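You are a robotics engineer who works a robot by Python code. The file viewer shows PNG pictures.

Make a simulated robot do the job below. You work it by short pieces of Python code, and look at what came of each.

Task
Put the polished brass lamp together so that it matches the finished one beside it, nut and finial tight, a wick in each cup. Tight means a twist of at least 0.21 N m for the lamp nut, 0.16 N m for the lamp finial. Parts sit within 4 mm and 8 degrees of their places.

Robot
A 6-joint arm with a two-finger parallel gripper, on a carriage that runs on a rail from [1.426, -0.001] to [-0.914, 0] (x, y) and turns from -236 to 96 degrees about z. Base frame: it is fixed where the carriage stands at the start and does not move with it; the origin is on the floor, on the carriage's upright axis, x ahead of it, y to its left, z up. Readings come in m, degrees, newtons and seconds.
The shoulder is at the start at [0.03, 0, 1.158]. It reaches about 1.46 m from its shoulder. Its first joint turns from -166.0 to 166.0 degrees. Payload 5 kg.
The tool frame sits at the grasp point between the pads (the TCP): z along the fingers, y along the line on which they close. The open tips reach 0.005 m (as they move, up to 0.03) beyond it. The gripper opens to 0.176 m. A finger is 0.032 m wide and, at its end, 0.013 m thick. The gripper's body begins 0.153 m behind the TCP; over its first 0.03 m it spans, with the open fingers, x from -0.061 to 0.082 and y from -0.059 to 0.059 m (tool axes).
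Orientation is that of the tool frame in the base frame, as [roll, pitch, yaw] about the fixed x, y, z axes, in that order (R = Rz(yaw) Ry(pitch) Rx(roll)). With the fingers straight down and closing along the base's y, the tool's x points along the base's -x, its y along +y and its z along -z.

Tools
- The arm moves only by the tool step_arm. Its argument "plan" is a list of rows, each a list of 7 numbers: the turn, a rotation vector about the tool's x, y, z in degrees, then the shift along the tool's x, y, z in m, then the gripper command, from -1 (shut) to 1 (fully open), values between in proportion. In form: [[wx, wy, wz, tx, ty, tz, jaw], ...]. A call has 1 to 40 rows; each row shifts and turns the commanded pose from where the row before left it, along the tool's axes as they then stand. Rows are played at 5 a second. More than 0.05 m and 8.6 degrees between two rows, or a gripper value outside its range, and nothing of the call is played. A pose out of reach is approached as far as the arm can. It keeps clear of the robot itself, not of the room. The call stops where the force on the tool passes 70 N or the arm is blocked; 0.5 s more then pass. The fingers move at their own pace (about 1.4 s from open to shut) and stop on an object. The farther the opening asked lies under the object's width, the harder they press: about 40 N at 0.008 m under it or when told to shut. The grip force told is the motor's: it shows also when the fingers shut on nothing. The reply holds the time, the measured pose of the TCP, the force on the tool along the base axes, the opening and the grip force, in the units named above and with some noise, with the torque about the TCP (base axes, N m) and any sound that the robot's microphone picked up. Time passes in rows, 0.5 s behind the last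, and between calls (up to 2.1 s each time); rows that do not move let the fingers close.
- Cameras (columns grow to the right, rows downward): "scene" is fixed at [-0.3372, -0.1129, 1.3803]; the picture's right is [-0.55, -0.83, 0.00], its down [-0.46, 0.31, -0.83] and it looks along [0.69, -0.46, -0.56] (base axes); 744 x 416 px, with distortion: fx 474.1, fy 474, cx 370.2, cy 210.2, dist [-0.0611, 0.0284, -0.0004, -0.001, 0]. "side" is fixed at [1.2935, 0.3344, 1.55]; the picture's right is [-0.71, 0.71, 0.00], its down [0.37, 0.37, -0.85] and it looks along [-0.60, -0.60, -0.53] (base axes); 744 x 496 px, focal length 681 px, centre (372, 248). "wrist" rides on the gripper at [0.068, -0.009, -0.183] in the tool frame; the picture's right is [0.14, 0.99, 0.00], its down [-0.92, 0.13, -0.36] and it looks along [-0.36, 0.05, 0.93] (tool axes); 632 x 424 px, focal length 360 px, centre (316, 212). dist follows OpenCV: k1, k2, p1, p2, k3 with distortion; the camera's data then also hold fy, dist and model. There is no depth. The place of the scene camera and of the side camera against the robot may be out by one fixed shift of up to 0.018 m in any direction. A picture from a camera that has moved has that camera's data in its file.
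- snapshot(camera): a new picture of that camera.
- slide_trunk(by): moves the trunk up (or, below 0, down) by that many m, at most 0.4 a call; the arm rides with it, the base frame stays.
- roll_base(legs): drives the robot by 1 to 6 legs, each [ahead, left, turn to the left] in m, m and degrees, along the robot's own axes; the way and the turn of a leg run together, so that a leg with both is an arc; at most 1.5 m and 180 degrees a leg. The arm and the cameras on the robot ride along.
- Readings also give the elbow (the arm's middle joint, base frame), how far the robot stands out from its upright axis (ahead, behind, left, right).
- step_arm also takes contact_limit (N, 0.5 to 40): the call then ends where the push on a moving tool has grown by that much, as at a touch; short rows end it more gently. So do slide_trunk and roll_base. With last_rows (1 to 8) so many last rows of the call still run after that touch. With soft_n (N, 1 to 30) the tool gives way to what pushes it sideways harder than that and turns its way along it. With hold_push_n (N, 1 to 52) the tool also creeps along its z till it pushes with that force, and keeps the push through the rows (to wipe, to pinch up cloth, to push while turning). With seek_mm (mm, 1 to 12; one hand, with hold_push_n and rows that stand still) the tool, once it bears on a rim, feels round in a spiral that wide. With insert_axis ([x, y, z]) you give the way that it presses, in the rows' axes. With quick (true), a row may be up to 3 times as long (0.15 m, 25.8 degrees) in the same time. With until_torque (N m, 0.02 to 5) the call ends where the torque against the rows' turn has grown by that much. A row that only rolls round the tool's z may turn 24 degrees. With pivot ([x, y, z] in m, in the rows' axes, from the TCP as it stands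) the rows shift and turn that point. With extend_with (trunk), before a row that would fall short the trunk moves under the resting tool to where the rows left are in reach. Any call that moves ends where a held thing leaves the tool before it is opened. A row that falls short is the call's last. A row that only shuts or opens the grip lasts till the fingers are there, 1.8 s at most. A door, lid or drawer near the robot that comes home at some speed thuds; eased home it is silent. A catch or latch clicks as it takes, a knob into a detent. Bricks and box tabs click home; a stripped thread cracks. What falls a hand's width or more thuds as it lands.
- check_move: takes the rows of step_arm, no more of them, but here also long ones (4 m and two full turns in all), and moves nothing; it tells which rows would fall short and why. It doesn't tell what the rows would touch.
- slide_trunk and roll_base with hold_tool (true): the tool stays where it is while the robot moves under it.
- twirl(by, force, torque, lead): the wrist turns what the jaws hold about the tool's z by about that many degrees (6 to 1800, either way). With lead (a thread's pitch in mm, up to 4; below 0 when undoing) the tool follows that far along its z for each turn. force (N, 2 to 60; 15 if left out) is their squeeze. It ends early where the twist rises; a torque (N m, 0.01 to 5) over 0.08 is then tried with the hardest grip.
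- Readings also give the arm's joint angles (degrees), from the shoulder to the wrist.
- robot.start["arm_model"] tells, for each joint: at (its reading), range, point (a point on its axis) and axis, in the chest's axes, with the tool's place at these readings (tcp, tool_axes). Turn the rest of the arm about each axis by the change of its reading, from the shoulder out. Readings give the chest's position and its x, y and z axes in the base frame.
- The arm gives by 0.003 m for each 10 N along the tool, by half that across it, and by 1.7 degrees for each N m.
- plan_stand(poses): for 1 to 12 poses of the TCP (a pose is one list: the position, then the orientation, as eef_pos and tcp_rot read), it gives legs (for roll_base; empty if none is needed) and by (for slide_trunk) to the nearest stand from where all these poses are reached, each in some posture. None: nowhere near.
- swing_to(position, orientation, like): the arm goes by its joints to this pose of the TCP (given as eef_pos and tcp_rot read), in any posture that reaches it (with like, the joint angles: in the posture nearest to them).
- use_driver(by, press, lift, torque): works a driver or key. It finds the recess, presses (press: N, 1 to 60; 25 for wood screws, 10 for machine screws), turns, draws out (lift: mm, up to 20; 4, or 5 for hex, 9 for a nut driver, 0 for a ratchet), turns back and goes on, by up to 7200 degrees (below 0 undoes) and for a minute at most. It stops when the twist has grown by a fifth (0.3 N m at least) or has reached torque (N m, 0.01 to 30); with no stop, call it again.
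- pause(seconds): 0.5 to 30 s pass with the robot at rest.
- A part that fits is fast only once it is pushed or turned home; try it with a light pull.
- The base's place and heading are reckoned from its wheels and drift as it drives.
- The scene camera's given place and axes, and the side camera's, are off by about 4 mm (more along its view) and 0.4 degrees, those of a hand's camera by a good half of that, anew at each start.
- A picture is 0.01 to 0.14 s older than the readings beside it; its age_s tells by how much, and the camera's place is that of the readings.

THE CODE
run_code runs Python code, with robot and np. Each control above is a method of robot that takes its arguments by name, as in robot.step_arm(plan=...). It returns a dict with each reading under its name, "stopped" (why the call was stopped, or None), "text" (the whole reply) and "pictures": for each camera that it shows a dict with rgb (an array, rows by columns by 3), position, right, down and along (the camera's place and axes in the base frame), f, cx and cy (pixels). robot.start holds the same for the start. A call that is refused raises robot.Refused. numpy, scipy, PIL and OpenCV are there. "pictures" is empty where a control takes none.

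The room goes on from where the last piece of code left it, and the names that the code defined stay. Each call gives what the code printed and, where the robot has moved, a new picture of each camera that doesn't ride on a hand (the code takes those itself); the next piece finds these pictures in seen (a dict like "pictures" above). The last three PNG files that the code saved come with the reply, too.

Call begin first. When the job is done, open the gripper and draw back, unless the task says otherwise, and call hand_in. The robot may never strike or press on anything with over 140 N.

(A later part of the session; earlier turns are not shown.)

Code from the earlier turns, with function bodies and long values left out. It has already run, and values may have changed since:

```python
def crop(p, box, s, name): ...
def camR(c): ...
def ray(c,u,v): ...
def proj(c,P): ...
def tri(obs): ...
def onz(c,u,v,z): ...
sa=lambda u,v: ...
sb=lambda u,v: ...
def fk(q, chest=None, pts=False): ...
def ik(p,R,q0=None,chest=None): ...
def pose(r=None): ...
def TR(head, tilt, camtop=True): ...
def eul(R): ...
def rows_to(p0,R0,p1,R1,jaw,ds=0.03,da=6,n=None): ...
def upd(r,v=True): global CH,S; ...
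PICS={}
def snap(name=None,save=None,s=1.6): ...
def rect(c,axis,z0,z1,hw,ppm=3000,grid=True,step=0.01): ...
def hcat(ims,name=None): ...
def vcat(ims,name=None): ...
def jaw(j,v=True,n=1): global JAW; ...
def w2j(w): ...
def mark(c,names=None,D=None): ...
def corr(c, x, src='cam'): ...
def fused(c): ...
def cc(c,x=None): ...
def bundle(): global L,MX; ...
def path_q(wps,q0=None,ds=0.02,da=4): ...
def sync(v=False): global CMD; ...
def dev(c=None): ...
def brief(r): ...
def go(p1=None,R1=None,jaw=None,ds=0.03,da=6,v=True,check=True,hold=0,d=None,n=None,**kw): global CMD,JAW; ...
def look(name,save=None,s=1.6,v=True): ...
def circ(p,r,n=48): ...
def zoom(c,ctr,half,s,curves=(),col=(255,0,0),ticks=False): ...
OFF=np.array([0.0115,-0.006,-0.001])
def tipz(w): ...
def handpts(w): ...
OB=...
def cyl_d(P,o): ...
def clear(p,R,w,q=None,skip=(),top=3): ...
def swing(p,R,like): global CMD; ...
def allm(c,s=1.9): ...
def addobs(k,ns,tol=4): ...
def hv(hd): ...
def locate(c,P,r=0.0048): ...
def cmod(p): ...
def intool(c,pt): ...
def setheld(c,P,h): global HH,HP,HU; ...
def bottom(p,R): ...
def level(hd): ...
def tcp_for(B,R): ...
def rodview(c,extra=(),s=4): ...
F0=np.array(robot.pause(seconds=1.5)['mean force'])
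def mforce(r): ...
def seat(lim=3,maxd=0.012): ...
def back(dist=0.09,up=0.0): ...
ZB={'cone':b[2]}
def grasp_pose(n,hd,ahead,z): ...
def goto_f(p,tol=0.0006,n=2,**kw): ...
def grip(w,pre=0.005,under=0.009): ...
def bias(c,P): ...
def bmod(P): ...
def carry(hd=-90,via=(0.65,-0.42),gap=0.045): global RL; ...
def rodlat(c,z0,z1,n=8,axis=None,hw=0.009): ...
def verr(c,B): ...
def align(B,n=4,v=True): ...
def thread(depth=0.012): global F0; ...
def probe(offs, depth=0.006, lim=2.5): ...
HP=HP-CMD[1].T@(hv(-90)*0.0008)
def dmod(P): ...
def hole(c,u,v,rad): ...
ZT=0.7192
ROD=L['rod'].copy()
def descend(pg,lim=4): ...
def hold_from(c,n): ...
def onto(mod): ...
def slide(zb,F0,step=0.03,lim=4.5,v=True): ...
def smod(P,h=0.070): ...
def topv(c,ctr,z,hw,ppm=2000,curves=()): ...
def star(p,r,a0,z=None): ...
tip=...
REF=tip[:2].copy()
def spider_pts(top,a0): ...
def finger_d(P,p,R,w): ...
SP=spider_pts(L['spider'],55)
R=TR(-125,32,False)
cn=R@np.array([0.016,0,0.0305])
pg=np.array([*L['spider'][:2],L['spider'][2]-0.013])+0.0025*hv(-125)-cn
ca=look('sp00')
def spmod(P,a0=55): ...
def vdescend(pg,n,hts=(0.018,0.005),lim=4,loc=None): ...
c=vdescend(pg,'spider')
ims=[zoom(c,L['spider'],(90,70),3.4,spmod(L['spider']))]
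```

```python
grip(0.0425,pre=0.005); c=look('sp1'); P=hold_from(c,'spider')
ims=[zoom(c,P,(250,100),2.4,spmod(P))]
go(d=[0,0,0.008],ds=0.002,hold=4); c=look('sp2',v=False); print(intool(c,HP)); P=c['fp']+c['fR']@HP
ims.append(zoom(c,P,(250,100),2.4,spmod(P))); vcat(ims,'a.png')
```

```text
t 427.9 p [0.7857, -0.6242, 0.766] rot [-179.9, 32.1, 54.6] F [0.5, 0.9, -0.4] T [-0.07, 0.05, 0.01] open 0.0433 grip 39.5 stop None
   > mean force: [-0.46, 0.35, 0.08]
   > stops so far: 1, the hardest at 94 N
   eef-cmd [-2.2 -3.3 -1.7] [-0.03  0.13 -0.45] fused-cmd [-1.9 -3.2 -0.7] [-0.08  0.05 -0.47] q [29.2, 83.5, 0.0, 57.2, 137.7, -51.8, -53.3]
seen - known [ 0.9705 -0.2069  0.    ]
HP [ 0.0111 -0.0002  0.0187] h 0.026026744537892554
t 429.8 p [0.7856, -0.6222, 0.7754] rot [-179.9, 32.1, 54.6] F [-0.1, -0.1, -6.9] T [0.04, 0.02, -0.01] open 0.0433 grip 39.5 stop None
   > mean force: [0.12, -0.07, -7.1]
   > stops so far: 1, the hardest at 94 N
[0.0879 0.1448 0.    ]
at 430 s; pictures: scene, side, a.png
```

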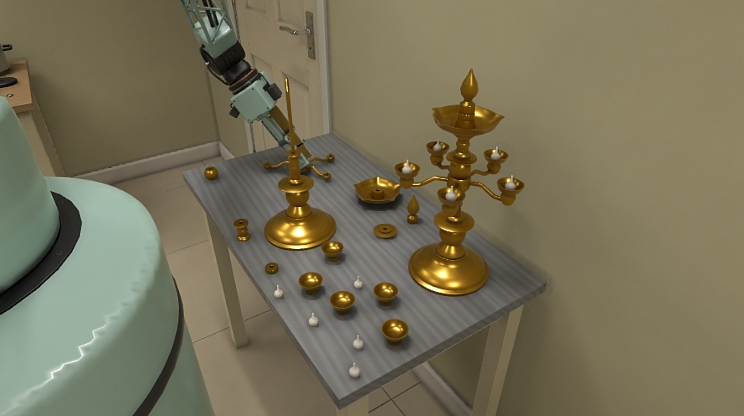

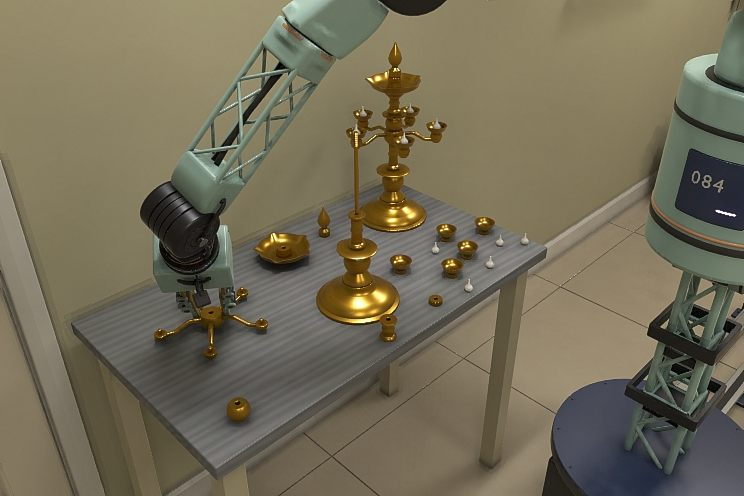

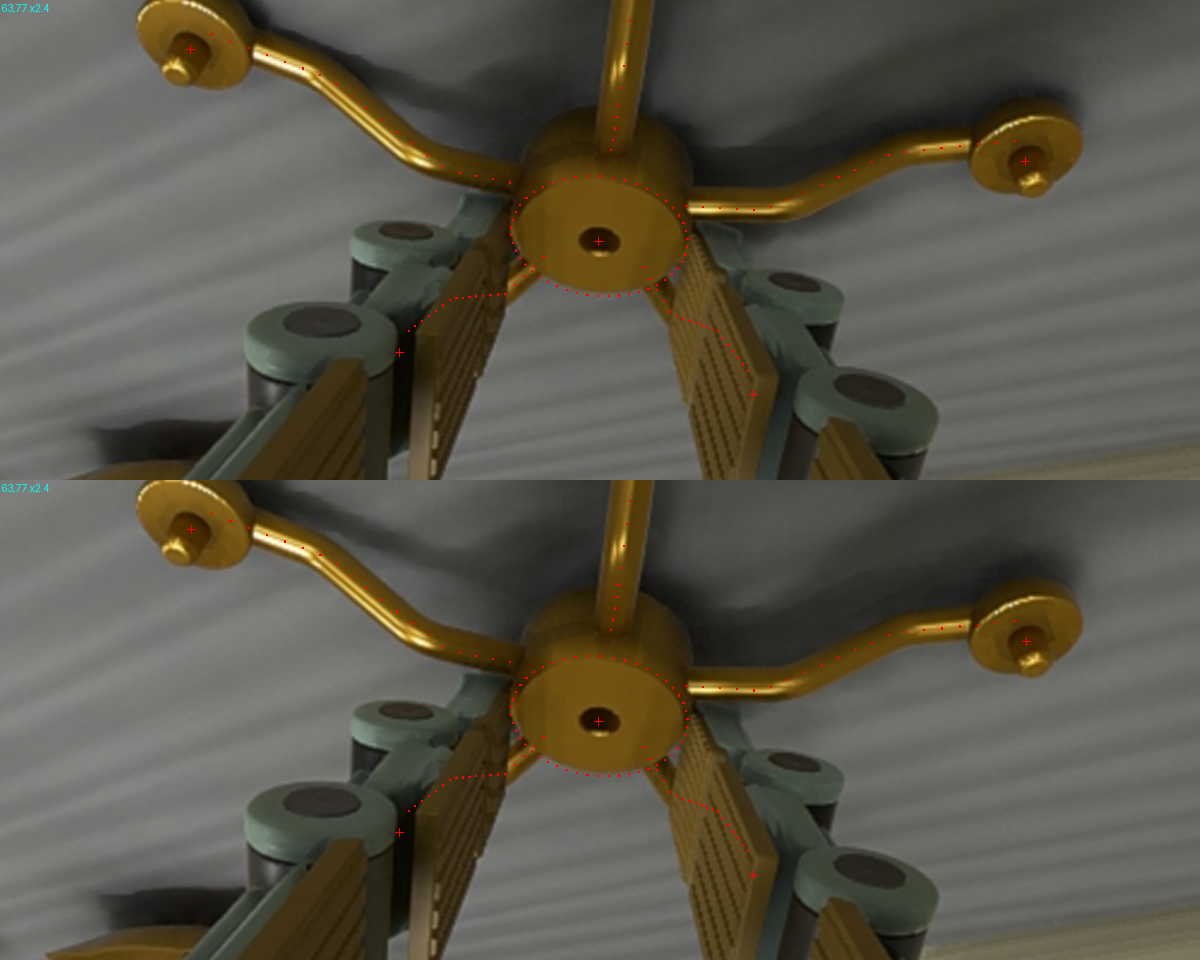

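```python
sync(); RL=level(-124.3); ph=tcp_for(ROD+[0,0,0.035],RL); p=CMD[0]
_=path_q([CMD,([*p[:2],ph[2]],RL),(ph,RL)])
go([*p[:2],ph[2]],RL,ds=0.018,v=False); go(ph,ds=0.015,hold=4)
c=look('h1'); print('off',(bottom(c['fp'],c['fR'])-ROD)*1000,'in tool',intool(c,HP),rodlat(c,0.93,1.06,8)[0]); P=c['fp']+c['fR']@HP
zoom(c,P-[0,0,0.02],(250,130),2.4,spmod(P,56)+[ROD[None],circ(ROD,0.0032,16),circ(ROD-[0,0,0.1],0.004,16)]).save('a.png')
```

```text
wp [ 0.7856 -0.6233  1.1656] [ 29.1  56.4   0.   68.1 143.9 -63.9 -66.1] True min|q6| 52.0
  wp [ 0.5263 -0.4898  1.1656] [ 29.9  37.3   0.  115.1 129.  -43.  -42.7] True min|q6| 43.0
t 439.6 p [0.5237, -0.4916, 1.1631] rot [179.9, 32.3, 55.9] F [0.5, -0.4, -6.2] T [-0.01, -0.02, -0.01] open 0.0433 grip 38.7 stop None
   > mean force: [-0.51, 0.07, -7.03]
   > stops so far: 1, the hardest at 94 N
   eef-cmd [-2.6 -1.8 -2.5] [-0.22  0.05  0.25] fused-cmd [-2.2 -0.8 -2.3] [-0.2   0.01  0.23] q [30.0, 37.4, 0.0, 115.5, 128.1, -42.6, -42.0]
off [-2.1737 -0.9223 32.7481] in tool [0.0704 0.176  0.    ] [(np.float64(1.023), np.float64(-1.6), np.float64(12.4)), (np.float64(1.06), np.float64(-1.0), np.float64(11.6))]
at 440 s; pictures: scene, side, a.png
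```

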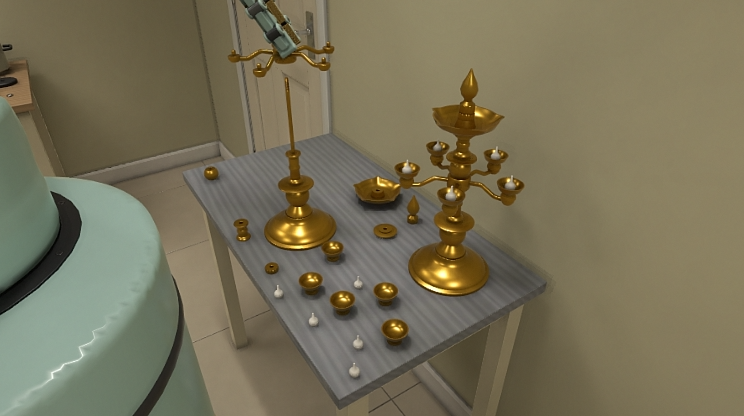

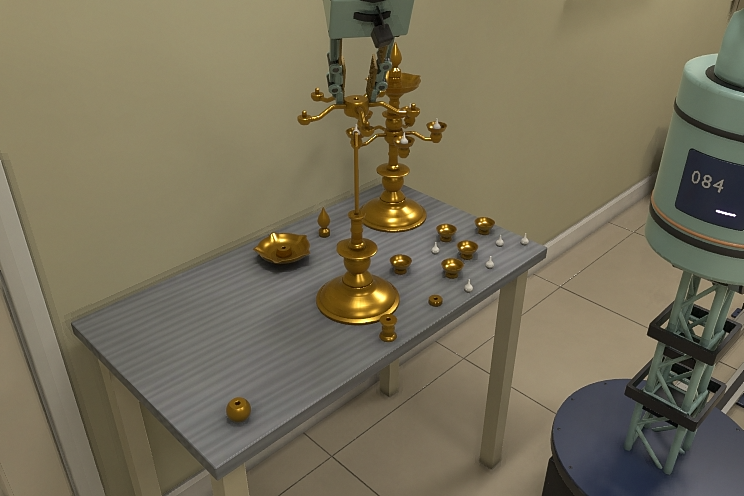

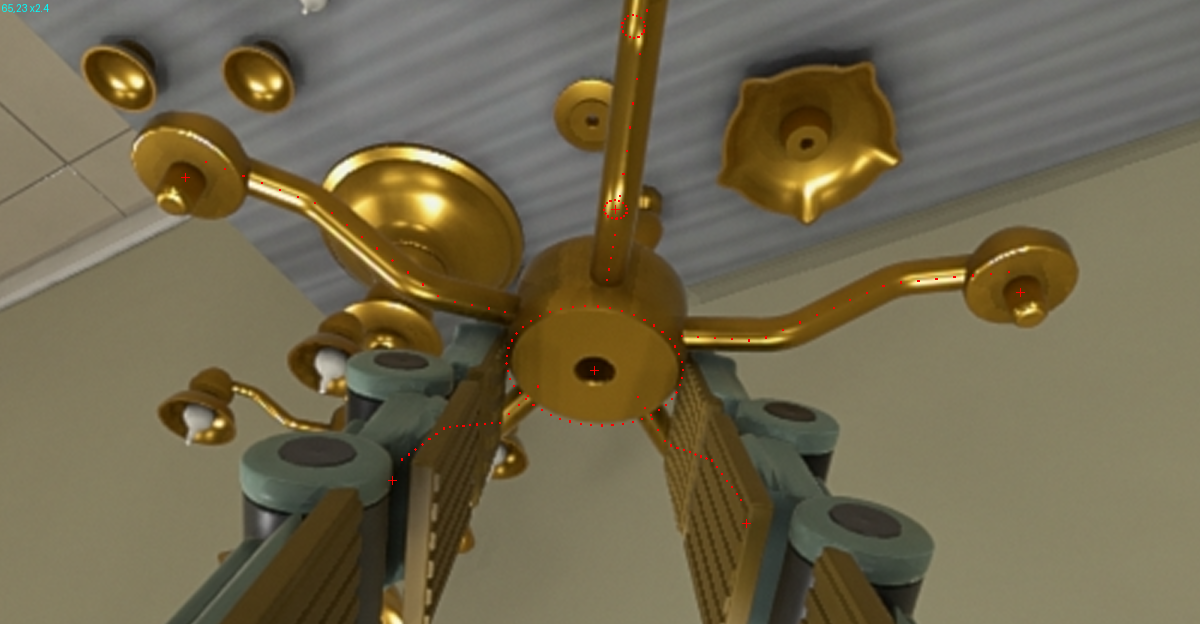

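```python
ROD[0]+=0.0004
ok=onto(spmod); print(ok)
if ok: ok=slide(0.919,F0,step=0.03)
print(ok); c=look('t',v=False); P=c['fp']+c['fR']@HP
zoom(c,P-[0,0,0.02],(250,130),2.4,spmod(P,56)).save('a.png')
```

```text
align err [-0.08 -0.39 -1.19]
  align err [-1.22  0.79 -0.83]
  align err [-1.12 -0.35  0.98]
t 450.0 p [0.5277, -0.4896, 1.1198] rot [-179.9, 32.0, 55.9] F [-1.2, -1.4, -7.0] T [-0.02, 0.03, 0.01] open 0.0433 grip 39.3 stop stopped in row 17: the force on the tool changed by as much as was asked; the commanded pose now lies on the row's line, as far along as the tool got
   > stops so far: 1, the hardest at 94 N
   > stopped in row 17: the force on the tool changed by as much as was asked; the commanded pose now lies on the row's line, as far along as the tool got
thread [  1.2182  -0.123  -10.5675] F [-1.15 -1.24 -0.39] in tool [0.0757 0.1585 0.    ]
  probe (0, 0) at [ 0.25  0.24 -4.29] free [-0.4, 0.6, -6.3]
True
  z 1.0785 e [-0.2 -0.2] F [-0.   0.1 -0.5] 
  z 1.0489 e [-0.3  0.9] F [ 0.5  0.1 -0.2] 
  z 1.0197 e [-0.  -0.2] F [ 0.4  0.7 -0.3] 
  z 0.9882 e [-0.1 -0.3] F [-0.9 -1.8 -0.8] rub
  z 0.9608 e [-0.4 -1.3] F [-0.2 -0.2 -0.4] 
  z 0.9313 e [0.6 0.7] F [-0.2 -1.2 -0.1] rub
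  z 0.9271 e [-0.1 -0.1] F [-0.5 -0.3 -0.4] 
True
at 473 s; pictures: scene, side, a.png
```

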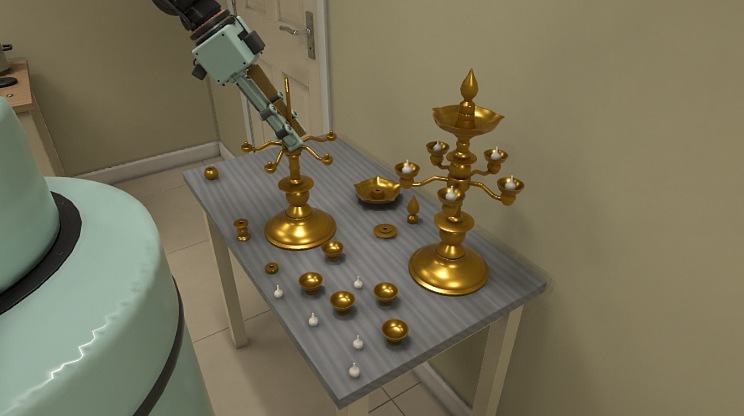

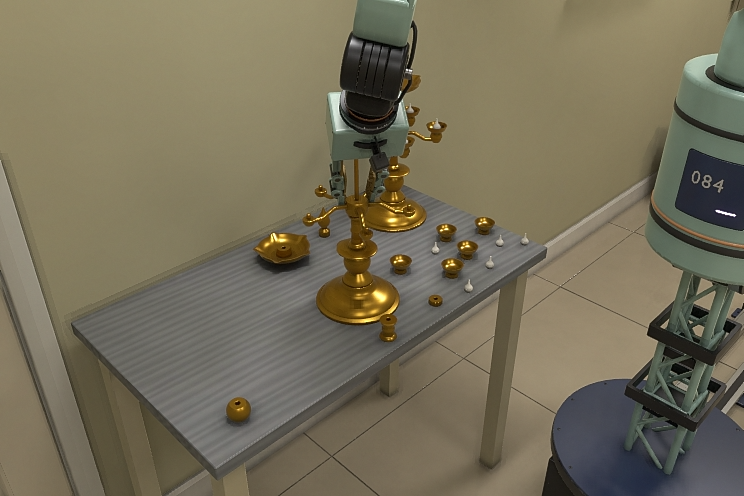

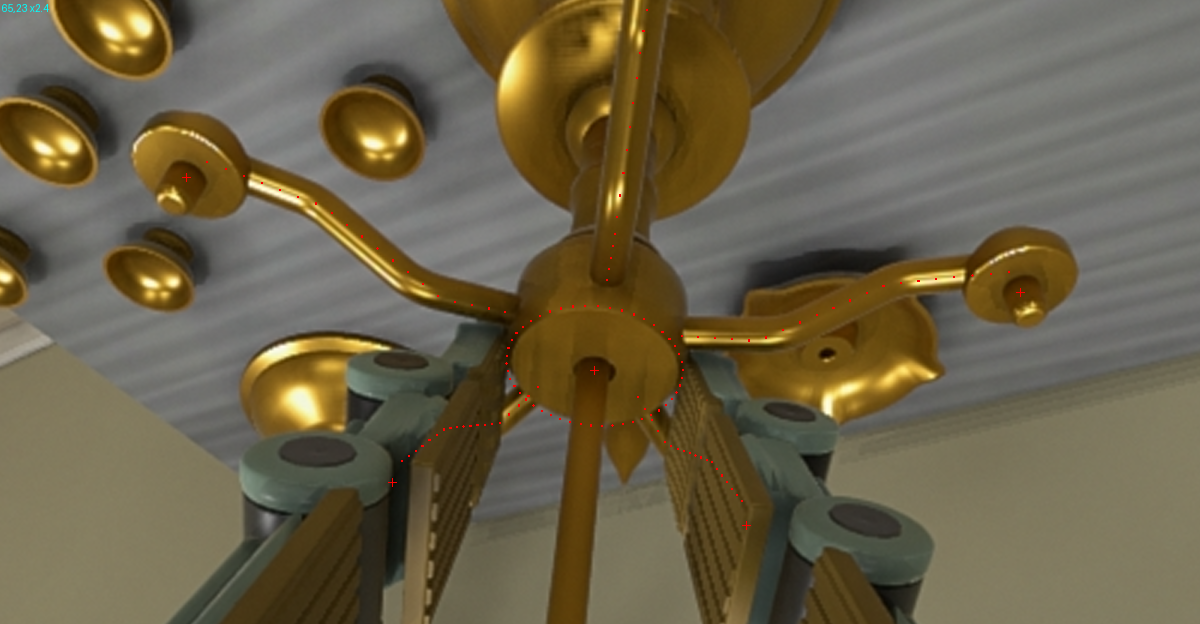

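```python
b=seat(); ZB['spider']=b[2]
jaw(w2j(0.056),n=3); go(d=np.array([0,0,0.02]),ds=0.004,contact_limit=4,v=False); back(0.09)
c=look('after_spider'); P=np.array([*ROD[:2],0.9452]); im1=zoom(c,P,(200,110),2.4,spmod(P,56))
del OB['spider']; OB['arms']=(*ROD[:2],0.112,0.917,0.946)
pg,R=grasp_pose('ballS',-85,0.0085,0.7562); print(ik(pg,R),clear(pg,R,0.056,skip=('ballS',)))
go([0.70,-0.40,1.04],v=False); go([*pg[:2],0.88],R,v=False,ds=0.025); go([*pg[:2],0.81],ds=0.012,hold=3,v=False)
c=look('bs0'); print(locate(c,L['ballS'])-L['ballS'])
vcat([im1,zoom(c,L['ballS'],(100,60),3.2,[L['ballS'][None],circ(L['ballS'],0.0125)])],'a.png')
```

```text
t 475.9 p [0.5272, -0.4898, 0.966] rot [179.9, 31.9, 55.9] F [0.1, -0.5, -7.1] T [-0.02, 0.03, 0.03] open 0.0433 grip 39.6 stop stopped in row 11: the force on the tool changed by as much as was asked; the commanded pose now lies on the row's line, as far along as the tool got
   > stops so far: 1, the hardest at 94 N
   > stopped in row 11: the force on the tool changed by as much as was asked; the commanded pose now lies on the row's line, as far along as the tool got
t 476.9 p [0.5274, -0.4896, 0.966] rot [179.9, 31.9, 55.9] F [-1.8, -0.5, -6.5] T [0.01, 0.05, -0.01] open 0.0433 grip 39.0 stop None
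   > mean force: [-0.3, -0.21, -6.86]
   > stops so far: 1, the hardest at 94 N
seat [ 0.5274 -0.4904  0.9189] stopped
t 477.8 p [0.5275, -0.4896, 0.966] rot [179.9, 31.9, 55.9] F [0.4, -1.0, 0.5] T [-0.01, 0.03, -0.02] open 0.0557 grip 0.1 stop None
   > mean force: [-0.36, 0.03, -1.24]
   > stops so far: 1, the hardest at 94 N
   eef-cmd [ 1.6 -0.4  0.5] [-0.05  0.01  0.05] fused-cmd [ 1.5 -0.3  0. ] [-0.04  0.02 -0.01] q [26.1, 45.9, 0.0, 115.1, 123.6, -38.9, -31.0]
(array([ 13.9,  77.1,   0. ,  80.1, 108.7, -32. , -43.7]), np.True_) [('table', 3), ('arms', 214), ('base', 237)]
   eef-cmd [-2.   0.3 -0.4] [ 0.18  0.19 -0.11] fused-cmd [-1.4 -0.3  0.3] [ 0.14  0.24 -0.11] q [14.0, 72.9, 0.0, 83.1, 111.0, -32.4, -46.3]
[ 0.0006 -0.0005  0.    ]
at 490 s; pictures: scene, side, a.png
```

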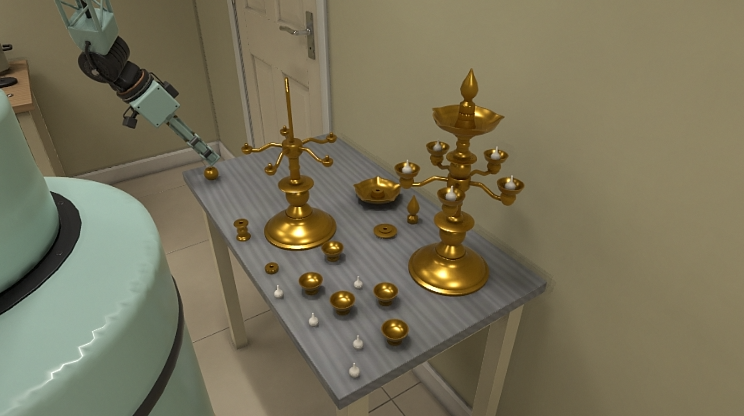

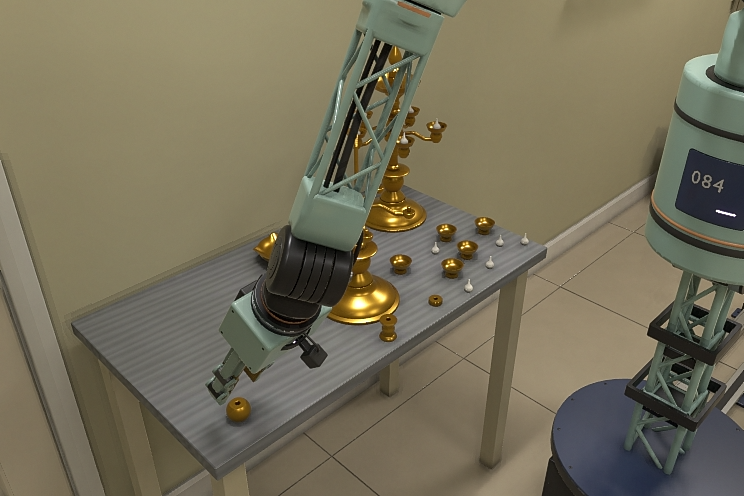

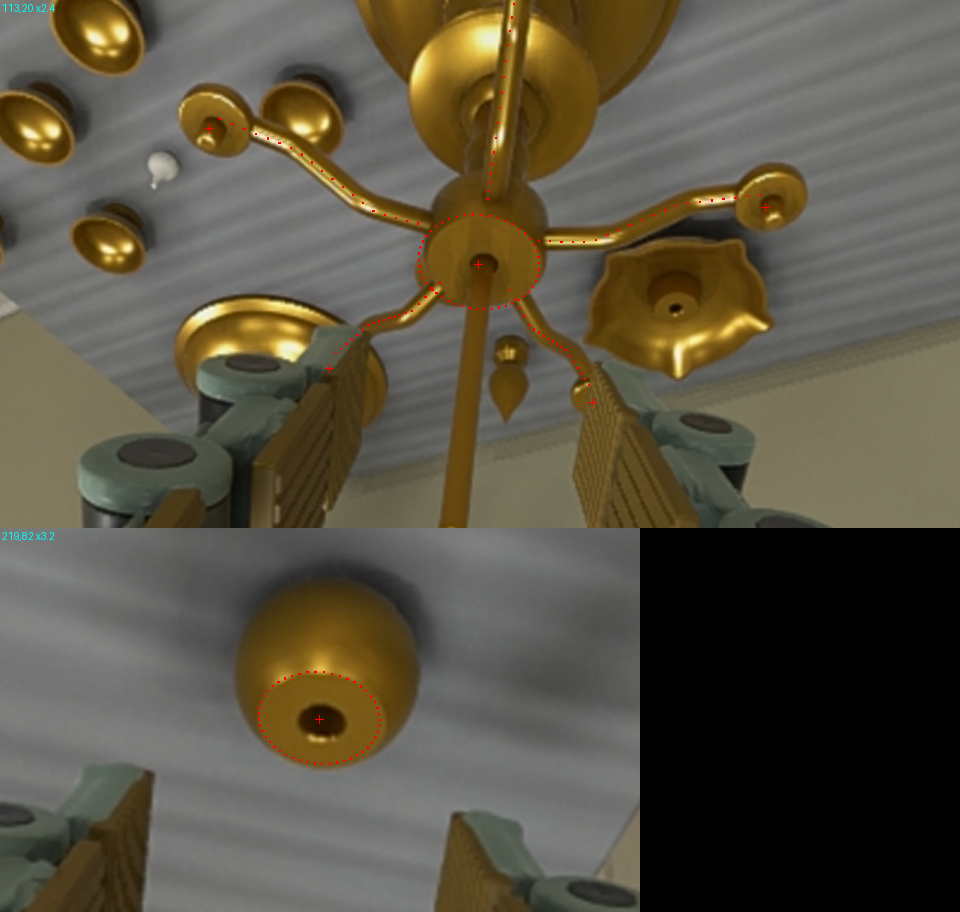

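```python
c=vdescend(pg,'ballS',hts=(0.03,0.005)); grip(0.038,pre=0.005); c=look('bs1'); P=hold_from(c,'ballS')
def b2mod(P): return [P[None],circ(P,0.0125)]
ims=[zoom(c,P,(60,70),3.2,b2mod(P))]
go(d=[0,0,0.008],ds=0.003,hold=3); c=look('t',v=False); print(intool(c,HP)); assert np.linalg.norm(intool(c,HP))<1.0
c=carry(via=(0.68,-0.42),gap=0.035); P=c['fp']+c['fR']@HP; print(rodlat(c,0.97,1.05,5)[0]); ims.append(rodview(c,b2mod(P),3))
assert np.linalg.norm(intool(c,HP))<1.0
ok=onto(b2mod); print(ok)
if ok: ok=slide(0.945,F0,step=0.03)
print(ok); c=look('t',v=False); P=c['fp']+c['fR']@HP
ims.append(zoom(c,P,(70,70),3.2,b2mod(P))); hcat(ims,'a.png')
```

```text
at [ 0.0122 -0.6701 -0.6672] 
t 497.6 p [0.8864, -0.3833, 0.7547] rot [-179.7, 31.8, 95.0] F [0.3, 0.5, 0.1] T [0.01, -0.02, 0.03] open 0.0394 grip 37.2 stop None
   > mean force: [0.33, 0.1, 0.18]
   > stops so far: 1, the hardest at 94 N
   eef-cmd [-0.6  0.1 -2.3] [ 0.18  0.27 -0.16] fused-cmd [-0.5 -0.7 -1.5] [ 0.18  0.26 -0.15] q [13.9, 77.3, 0.0, 79.8, 109.5, -32.1, -44.5]
seen - known [-0.0762  0.9009  0.    ]
HP [-0.004  -0.0002  0.0094] h 0.030349112908530373
t 498.9 p [0.8867, -0.3842, 0.763] rot [-179.7, 31.7, 95.0] F [0.4, 0.3, -2.9] T [0.02, -0.03, 0.0] open 0.0394 grip 37.0 stop None
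   > mean force: [0.18, -0.03, -2.39]
   > stops so far: 1, the hardest at 94 N
[-0.0501  0.3567  0.    ]
t 507.2 p [0.5271, -0.4824, 1.1515] rot [-179.2, 31.7, 90.1] F [0.5, -0.7, -1.6] T [0.02, 0.0, 0.01] open 0.0394 grip 37.2 stop None
   > mean force: [-0.51, -0.1, -2.21]
   > stops so far: 1, the hardest at 94 N
   eef-cmd [ 0.6 -0.7 -2.6] [ 0.1   0.43 -0.32] fused-cmd [ 0.7 -0.4 -2. ] [ 0.13  0.33 -0.26] q [31.6, 33.9, 0.0, 128.2, 91.2, -26.9, -37.0]
off [ 0.4744 -0.2807 32.9931] in tool [0.0122 0.4671 0.    ]
[(np.float64(0.99), np.float64(-0.4), np.float64(7.6)), (np.float64(1.01), np.float64(-0.1), np.float64(5.8))]
  align err [ 0.15 -0.17 -3.13]
  align err [-0.08  0.07 -0.08]
thread [ -0.1502  -0.4701 -12.6119] F [0.   0.27 0.03] in tool [0.0163 0.404  0.    ]
True
  z 1.0702 e [0.2 0.5] F [ 0.  -0.  -0.1] 
  z 1.0404 e [1.  0.5] F [ 0.1 -0.5  0. ] 
  z 1.0109 e [-0.2 -0.7] F [0.2 0.5 0.1] 
  z 0.9816 e [0.2 0.1] F [ 0.1  1.1 -0.1] rub
  z 0.9587 e [1.4 0.2] F [0.4 1.4 0.3] rub
  z 0.9536 e [ 0.4 -0.1] F [ 0.9  1.2 -0.3] 
True
at 532 s; pictures: scene, side, a.png
```

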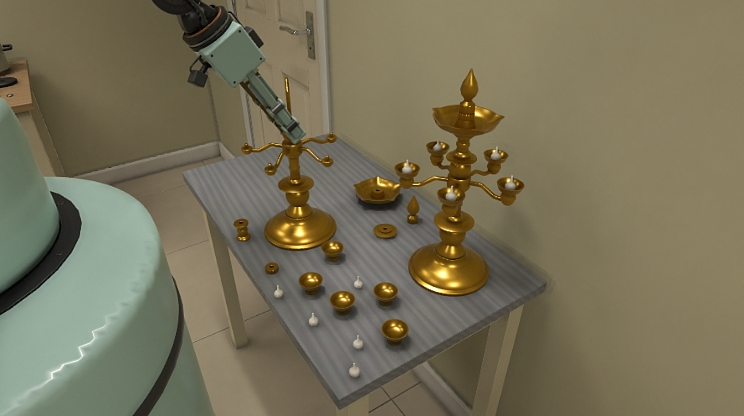

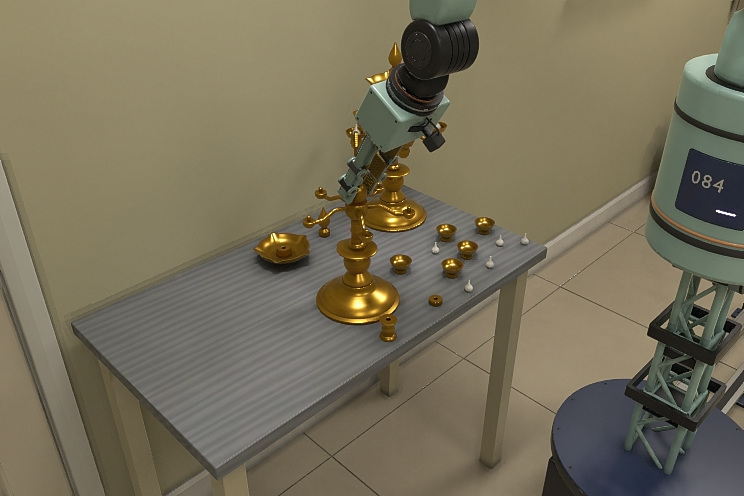

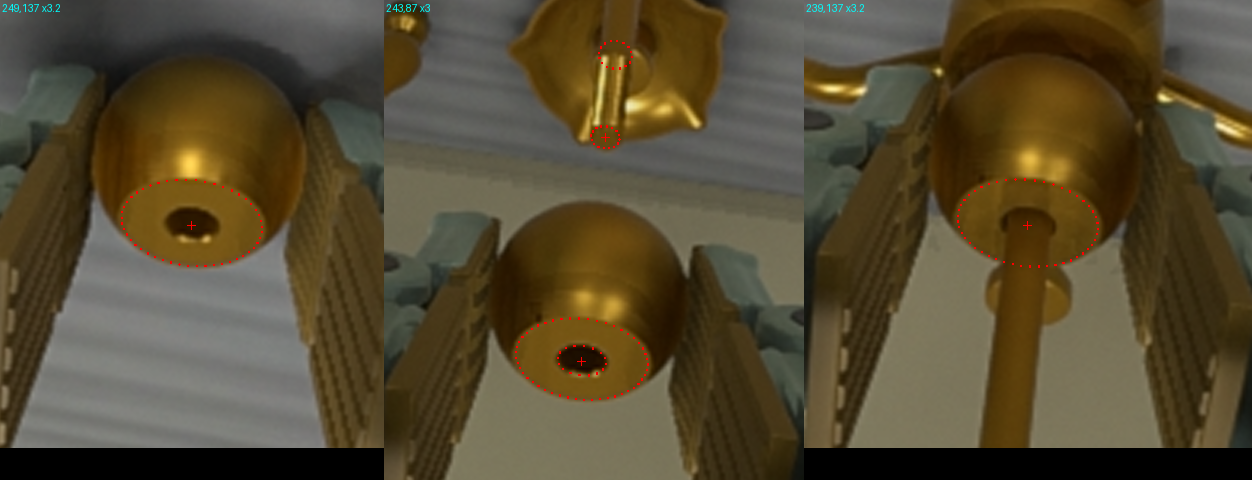

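```python
b=seat(); ZB['ballS']=b[2]
jaw(w2j(0.06),n=3); go(d=np.array([0,0,0.012]),ds=0.004,contact_limit=4,v=False); back(0.09)
c=look('after_ballS'); P=np.array([*ROD[:2],0.9452]); zoom(c,P,(200,110),2.4,spmod(P,56)).save('a.png')
del OB['ballS']; del OB['ref']; del OB['arms']
OB['refd']=(*REF,0.068,1.03,1.065); OB['reff']=(*REF,0.04,ZT,1.145); OB['refb']=(*REF,0.084,ZT,0.76)
for i,p in enumerate(star([*REF,0],0.098,56)): OB['refcup%d'%i]=(*p[:2],0.025,0.917,0.982)
for i,p in enumerate(star([*ROD[:2],0],0.098,56)): OB['peg%d'%i]=(*p[:2],0.013,0.917,0.942)
for i,p in enumerate(star([*ROD[:2],0],0.06,56)): OB['arm%d'%i]=(*p[:2],0.02,0.917,0.945)
OB['st3']=(*ROD[:2],0.022,ZT,0.976)
qp=[44,37,0,113,0,30,0]
for n,w,z in [('discS',0.07,0.752),('spoolS',0.05,0.77),('dish',0.05,0.765),('nut',0.045,0.752)]:
    for hd in range(-180,180,30):
        p=np.array([*L[n][:2],z]); R=TR(hd,0,False); q,ok=ik(p,R,[44,60,0,113,0,10,-(hd+44)])
        cl=min((clear(p+[0,0,dz],R,w,skip=(n,),top=4) for dz in (0,0.05,0.1,0.15,0.2)),key=lambda l:[a[1] for a in l if a[0]!='table'][0])
        print(n,hd,q,ok,[a for a in cl if a[0]!='table'][:3])
```

```text
t 534.0 p [0.5264, -0.4812, 0.9814] rot [-179.5, 31.7, 90.1] F [0.2, -0.4, 0.5] T [0.04, -0.02, 0.0] open 0.0394 grip 36.8 stop stopped in row 10: the force on the tool changed by as much as was asked; the commanded pose now lies on the row's line, as far along as the tool got
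   > stops so far: 1, the hardest at 94 N
   > stopped in row 10: the force on the tool changed by as much as was asked; the commanded pose now lies on the row's line, as far along as the tool got
t 535.0 p [0.5264, -0.4812, 0.9814] rot [-179.5, 31.7, 90.1] F [0.2, 0.6, -0.8] T [0.0, -0.01, 0.0] open 0.0394 grip 37.0 stop None
   > mean force: [-0.25, 0.5, 0.06]
   > stops so far: 1, the hardest at 94 N
seat [ 0.5261 -0.4894  0.9453] stopped
t 536.0 p [0.5264, -0.4812, 0.9814] rot [-179.5, 31.7, 90.1] F [0.8, 0.6, 0.5] T [-0.02, 0.0, -0.02] open 0.0601 grip 0.0 stop None
   > mean force: [0.09, 0.0, -0.6]
   > stops so far: 1, the hardest at 94 N
   eef-cmd [-0.7 -0.4  0.8] [-0.08 -0.2   0.1 ] fused-cmd [-0.5  0.1  1.2] [ 0.   -0.16  0.05] q [27.4, 41.0, 0.0, 132.1, 74.3, -29.1, -13.5]
discS -180 [ 60.   69.4   0.  101.   -0.    9.6 120. ] True [('refcup4', -11), ('finial', 6), ('refcup0', 27)]
discS -150 [ 60.   69.4   0.  101.   -0.    9.6  90. ] True [('refcup4', 9), ('finial', 11), ('refcup0', 19)]
discS -120 [ 60.   69.4   0.  101.   -0.    9.6  60. ] True [('refcup4', 0), ('peg2', 11), ('dish', 21)]
discS -90 [ 60.   69.4   0.  101.   -0.    9.6  30. ] True [('refcup4', 4), ('refd', 33), ('peg2', 36)]
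discS -60 [ 60.   69.4   0.  101.   -0.    9.6   0. ] True [('refcup4', 17), ('refcup0', 34), ('refd', 49)]
discS -30 [ 60.   69.4   0.  101.   -0.    9.6 -30. ] True [('refcup0', 7), ('finial', 13), ('refcup4', 16)]
discS 0 [ 60.   69.4   0.  101.   -0.    9.6 -60. ] True [('refcup4', 2), ('finial', 6), ('refcup0', 18)]
discS 30 [ 60.   69.4   0.  101.   -0.    9.6 -90. ] True [('refcup4', -16), ('finial', 11), ('peg2', 23)]
discS 60 [  60.    69.4    0.   101.    -0.     9.6 -120. ] True [('refcup4', 8), ('dish', 21), ('peg3', 32)]
discS 90 [  60.    69.4    0.   101.    -0.     9.6 -150. ] True [('refcup4', 4), ('dish', 22), ('refd', 34)]
discS 120 [  60.    69.4    0.   101.    -0.     9.6 -180. ] False [('refcup0', 14), ('peg2', 22), ('refcup4', 24)]
discS 150 [  60.    69.4    0.   101.    -0.     9.6 -210. ] False [('finial', 13), ('refcup4', 17), ('refcup0', 32)]
spoolS -180 [ 34.   66.3   0.  114.7   0.1  -1.  146. ] True [('peg0', -6), ('arm0', 1), ('st', 42)]
spoolS -150 [ 34.   66.3   0.  114.7   0.1  -1.  116. ] True [('arm0', -6), ('peg0', -2), ('arm1', 15)]
spoolS -120 [ 34.   66.3   0.  114.7   0.1  -1.   86. ] True [('arm0', -6), ('peg0', -3), ('peg1', 10)]
spoolS -90 [ 34.   66.3   0.  114.7   0.1  -1.   56. ] True [('peg0', -5), ('arm0', -2), ('arm1', 5)]
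spoolS -60 [ 34.   66.3   0.  114.7   0.1  -1.   26. ] True [('arm0', -6), ('peg0', -3), ('base', 15)]
spoolS -30 [ 34.   66.3   0.  114.7   0.1  -1.   -4. ] True [('arm0', -5), ('peg0', -3), ('base', 13)]
spoolS 0 [ 34.   66.3   0.  114.7   0.1  -1.  -34. ] True [('peg0', -6), ('arm0', 1), ('st', 42)]
spoolS 30 [ 34.   66.3   0.  114.7   0.1  -1.  -64. ] True [('arm0', -6), ('arm1', -5), ('peg0', -2)]
spoolS 60 [ 34.   66.3   0.  114.7   0.1  -1.  -94. ] True [('arm0', -6), ('peg0', -3), ('arm1', 0)]
spoolS 90 [  34.    66.3    0.   114.7    0.1   -1.  -124. ] True [('arm0', -5), ('peg0', -5), ('arm1', 7)]
spoolS 120 [  34.    66.3    0.   114.7    0.1   -1.  -154. ] True [('arm0', -6), ('peg0', -3), ('base', 15)]
spoolS 150 [  34.    66.3    0.   114.7    0.1   -1.  -184. ] False [('arm0', -5), ('peg0', -3), ('base', 13)]
dish -180 [ 54.8  72.8   0.   81.7   0.   25.4 125.2] True [('wall', 38), ('peg3', 56), ('arm3', 87)]
dish -150 [54.8 72.8  0.  81.7  0.  25.4 95.2] True [('wall', 34), ('peg3', 42), ('arm3', 71)]
dish -120 [54.8 72.8  0.  81.7  0.  25.4 65.2] True [('peg3', 27), ('wall', 28), ('arm3', 52)]
dish -90 [54.8 72.8  0.  81.7  0.  25.4 35.2] True [('peg3', 17), ('wall', 39), ('arm3', 47)]
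dish -60 [54.8 72.8  0.  81.7  0.  25.4  5.2] True [('wall', 28), ('peg3', 39), ('arm3', 63)]
dish -30 [ 54.8  72.8   0.   81.7   0.   25.4 -24.8] True [('wall', 34), ('peg3', 38), ('arm3', 67)]
dish 0 [ 54.8  72.8   0.   81.7   0.   25.4 -54.8] True [('wall', 40), ('peg3', 56), ('arm3', 87)]
dish 30 [ 54.8  72.8   0.   81.7   0.   25.4 -84.8] True [('wall', 40), ('peg3', 42), ('arm3', 69)]
dish 60 [  54.8   72.8    0.    81.7    0.    25.4 -114.8] True [('wall', 21), ('peg3', 23), ('arm3', 53)]
dish 90 [  54.8   72.8    0.    81.7    0.    25.4 -144.8] True [('wall', 23), ('peg3', 42), ('finial', 65)]
dish 120 [  54.8   72.8    0.    81.7    0.    25.4 -174.8] False [('peg3', 27), ('wall', 31), ('arm3', 55)]
dish 150 [  54.8   72.8    0.    81.7    0.    25.4 -204.8] False [('peg3', 38), ('wall', 38), ('arm3', 64)]
nut -180 [ 43.3  68.5   0.  126.7   0.  -15.3 136.7] True [('peg1', -8), ('arm1', -7), ('base', 32)]
nut -150 [ 43.3  68.5   0.  126.7   0.  -15.3 106.7] True [('peg1', -10), ('arm1', 16), ('base', 28)]
nut -120 [ 43.3  68.5   0.  126.7   0.  -15.3  76.7] True [('peg1', -8), ('arm1', 15), ('arm2', 44)]
nut -90 [ 43.3  68.5   0.  126.7   0.  -15.3  46.7] True [('arm1', -12), ('peg1', -1), ('wick1', 24)]
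nut -60 [ 43.3  68.5   0.  126.7   0.  -15.3  16.7] True [('peg1', -7), ('arm1', 0), ('cup2', 34)]
nut -30 [ 43.3  68.5   0.  126.7   0.  -15.3 -13.3] True [('peg1', -5), ('arm1', 0), ('arm2', 32)]
nut 0 [ 43.3  68.5   0.  126.7   0.  -15.3 -43.3] True [('arm1', -5), ('peg1', -3), ('base', 32)]
nut 30 [ 43.3  68.5   0.  126.7   0.  -15.3 -73.3] True [('peg1', -10), ('arm1', 16), ('wick1', 47)]
nut 60 [  43.3   68.5    0.   126.7    0.   -15.3 -103.3] True [('peg1', -10), ('arm1', 15), ('wick1', 24)]
nut 90 [  43.3   68.5    0.   126.7    0.   -15.3 -133.3] True [('peg1', -8), ('arm1', -7), ('arm2', 23)]
nut 120 [  43.3   68.5    0.   126.7    0.   -15.3 -163.3] True [('peg1', -8), ('arm1', -5), ('arm2', 28)]
nut 150 [  43.3   68.5    0.   126.7    0.   -15.3 -193.3] False [('peg1', -7), ('arm1', 0), ('arm0', 33)]
at 541 s; pictures: scene, side, a.png
```

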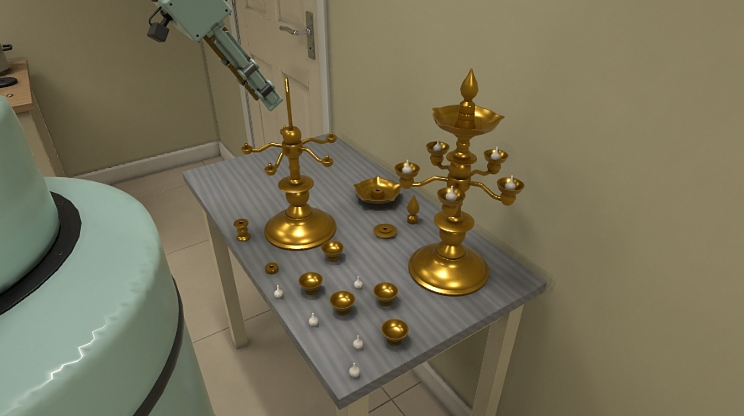

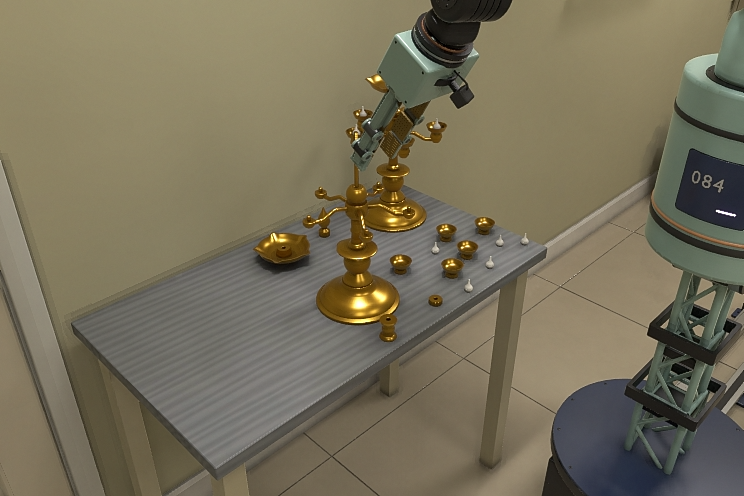

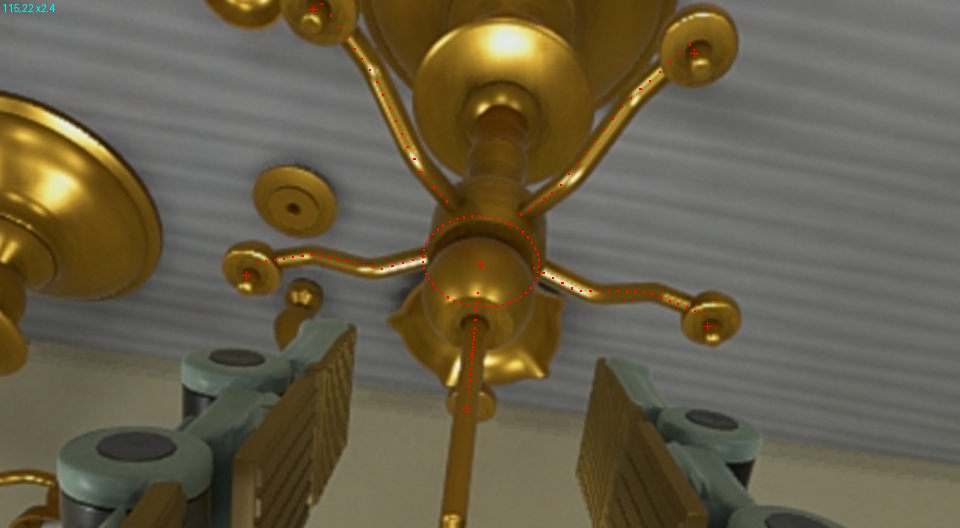

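```python
def fixcam(c): return dict(c,position=np.array(c['position'])+OFF)
def boxe(lo,hi,n=14):
    out=[]
    for ax in range(3):
        o=[a for a in range(3) if a!=ax]
        for u in (lo[o[0]],hi[o[0]]):
            for v in (lo[o[1]],hi[o[1]]):
                P=np.zeros((n,3)); P[:,ax]=np.linspace(lo[ax],hi[ax],n); P[:,o[0]]=u; P[:,o[1]]=v; out.append(P)
    return np.concatenate(out)
go([0.66,-0.36,0.98],TR(-125,25,False),hold=3,v=False); c=look('t')
sd=fixcam(robot.snapshot(camera='side')['pictures']['side']); sc=fixcam(robot.snapshot(camera='scene')['pictures']['scene'])
B=[boxe((-0.061,-0.059,-0.24),(0.061,0.059,-0.153)),boxe((0.055,-0.025,-0.225),(0.1,0.01,-0.17),6),np.array([[0.085*np.cos(a),0.085*np.sin(a),-0.333] for a in np.arange(0,6.28,0.2)])]
B=[b@c['fR'].T+c['fp'] for b in B]; ctr=c['fp']-c['fR'][:,2]*0.18
hcat([zoom(sd,ctr,(100,130),3.2,B),zoom(sc,ctr,(95,130),3.2,B)],'a.png')
cr=cc(PICS['r5']); print([onz(cr,u-632,v-848,ZT) for u,v in [(1022,1217),(900,1120),(790,1035)]])
```

```text
eef-cmd [-0.2  0.6  1.7] [-0.02 -0.21  0.08] fused-cmd [-0.8  0.1  1.4] [-0.06 -0.22  0.07] q [19.0, 53.1, 0.0, 106.9, 135.8, -35.5, -34.1]
[array([ 0.9822, -0.8077,  0.7192]), array([ 0.638 , -0.771 ,  0.7192]), array([ 0.3912, -0.7485,  0.7192])]
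at 543 s; pictures: scene, side, a.png
```

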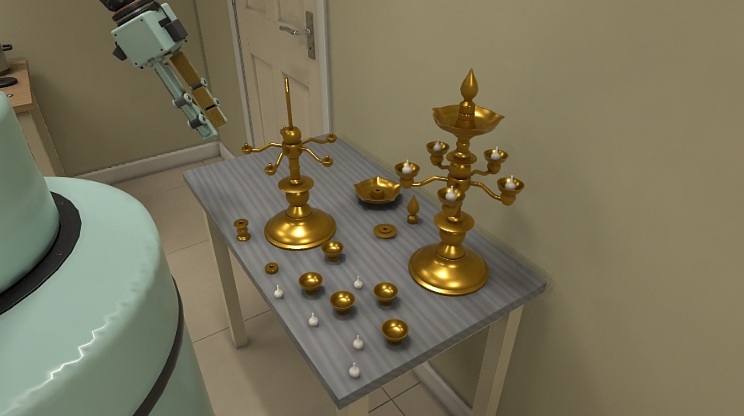

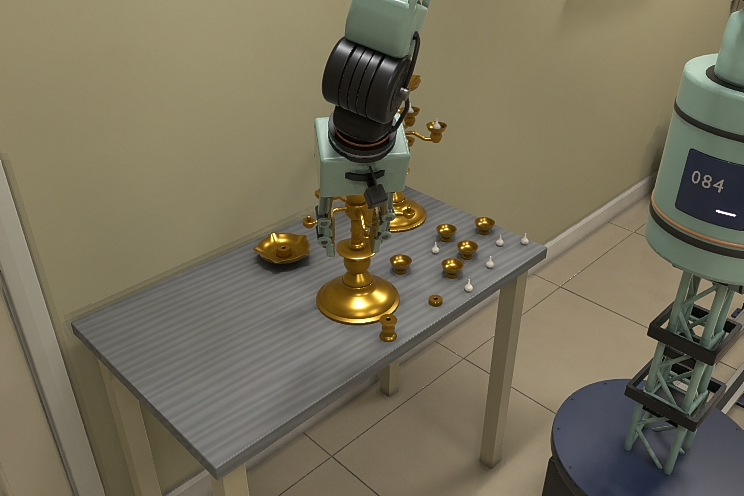

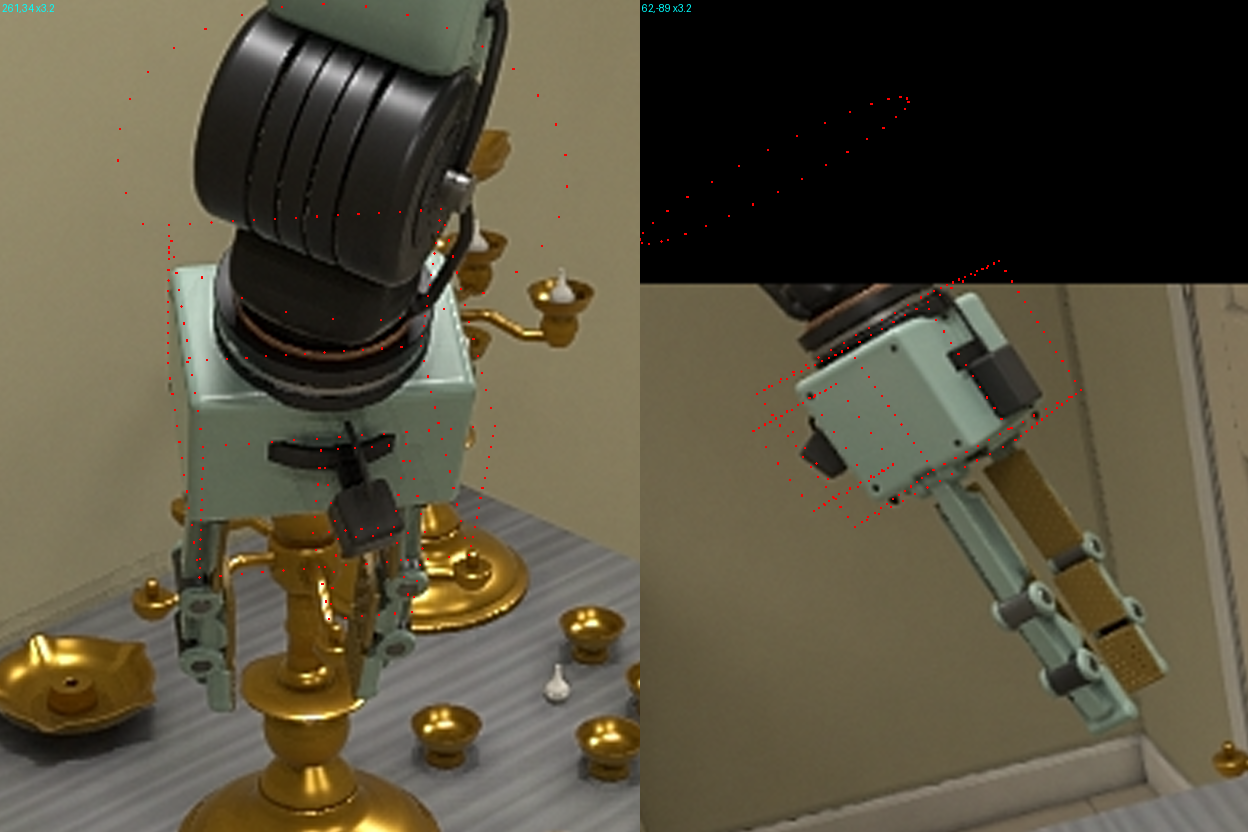

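```python
c5=cc(PICS['c5']); print([onz(c5,u/2,v/2,ZT) for u,v in [(650,588),(240,472)]])
def handpts(w):
    P=[];tz=tipz(w)
    for s in (-1,1):
        for x in (-1,0,1):
            for z in np.arange(0,0.095,0.006):
                for y in (0,0.013 if z<0.022 else 0.028): P.append([x*(0.016 if z<0.022 else 0.02),s*(w/2+y),tz-z])
            for a in np.linspace(0,1,12):
                for y in (0,0.028): P.append([x*0.02,s*((w/2+0.004)*(1-a)+0.032*a+y),(tz-0.095)*(1-a)-0.153*a])
    for z in np.arange(-0.153,-0.245,-0.015):
        for x in np.linspace(-0.047,0.047,7):
            for y in np.linspace(-0.06,0.06,9): P.append([x,y,z])
        for y in (-0.03,0,0.03): P.append([-0.064,y,z])
    for x in (0.06,0.075,0.095):
        for y in (-0.03,-0.01,0.01):
            for z in (-0.17,-0.19,-0.21,-0.23): P.append([x,y,z])
    for z,r_ in ((-0.255,0.06),(-0.275,0.075),(-0.3,0.085),(-0.333,0.085),(-0.37,0.085)):
        for a in np.arange(0,6.28,0.3): P.append([r_*np.cos(a),r_*np.sin(a),z])
    return np.array(P)
WALL=-0.82
def clear(p,R,w,q=None,skip=(),top=3):
    P=handpts(w)@R.T+p; d={n:cyl_d(P,o).min() for n,o in OB.items() if n not in skip}
    if 'table' not in skip: d['table']=P[:,2].min()-ZT
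    d['wall']=P[:,1].min()-WALL
    if q is not None:
        _,_,J=fk(q,pts=True); A=np.linspace(J[3],J[4],10)
        for n in ('rod','reff','refd'): d['arm-'+n]=cyl_d(A,OB[n]).min()-0.085
    return [(n,int(round(v*1000))) for n,v in sorted(d.items(),key=lambda a:a[1])[:top]]
go([0.76,-0.36,1.25],TR(-90,32,False),v=False); upd(robot.slide_trunk(by=-0.2)); sync()
swing([0.76,-0.40,1.18],TR(-60,0,False),[28,35,0,95,0,50,30])
for n,w,z in [('discS',0.066,0.7515)]:
    for hd in range(-120,0,10):
        for tl in (0,5,-5):
            p=np.array([*L[n][:2],z]); R=TR(hd,tl,False); q,ok=ik(p,R,[60,60,0,113,0,20,-(hd+60)])
            cl=min((clear(p+[0,0,dz],R,w,skip=(n,'table'),top=3) for dz in (0,0.03,0.06,0.09,0.12,0.15,0.2)),key=lambda l:l[0][1])
            if cl[0][1]>20: print(n,hd,tl,q,ok,cl)
```

```text
[array([ 0.9799, -0.8259,  0.7192]), array([ 0.6443, -0.8303,  0.7192])]
t 549.0 p [0.7593, -0.3595, 1.0502] rot [179.9, 32.1, 90.0] F [0.7, -0.2, 0.3] T [0.03, 0.03, -0.02] open 0.0601 grip 0.0 stop None
   > stops so far: 1, the hardest at 94 N
t 554.5 p [0.7609, -0.4007, 1.1804] rot [179.7, 0.1, 119.8] F [0.3, 0.4, 0.1] T [0.03, -0.02, 0.02] open 0.0601 grip 0.0 stop None
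   > stops so far: 1, the hardest at 94 N
   eef-cmd [ 1.1 -0.5  0.4] [ 0.06 -0.31 -0.2 ] fused-cmd [ 1.1 -1.2  0.8] [ 0.03 -0.27 -0.11] q [28.8, 32.7, 0.0, 83.3, 0.2, 63.8, 31.2]
at 555 s; pictures: scene, side
```

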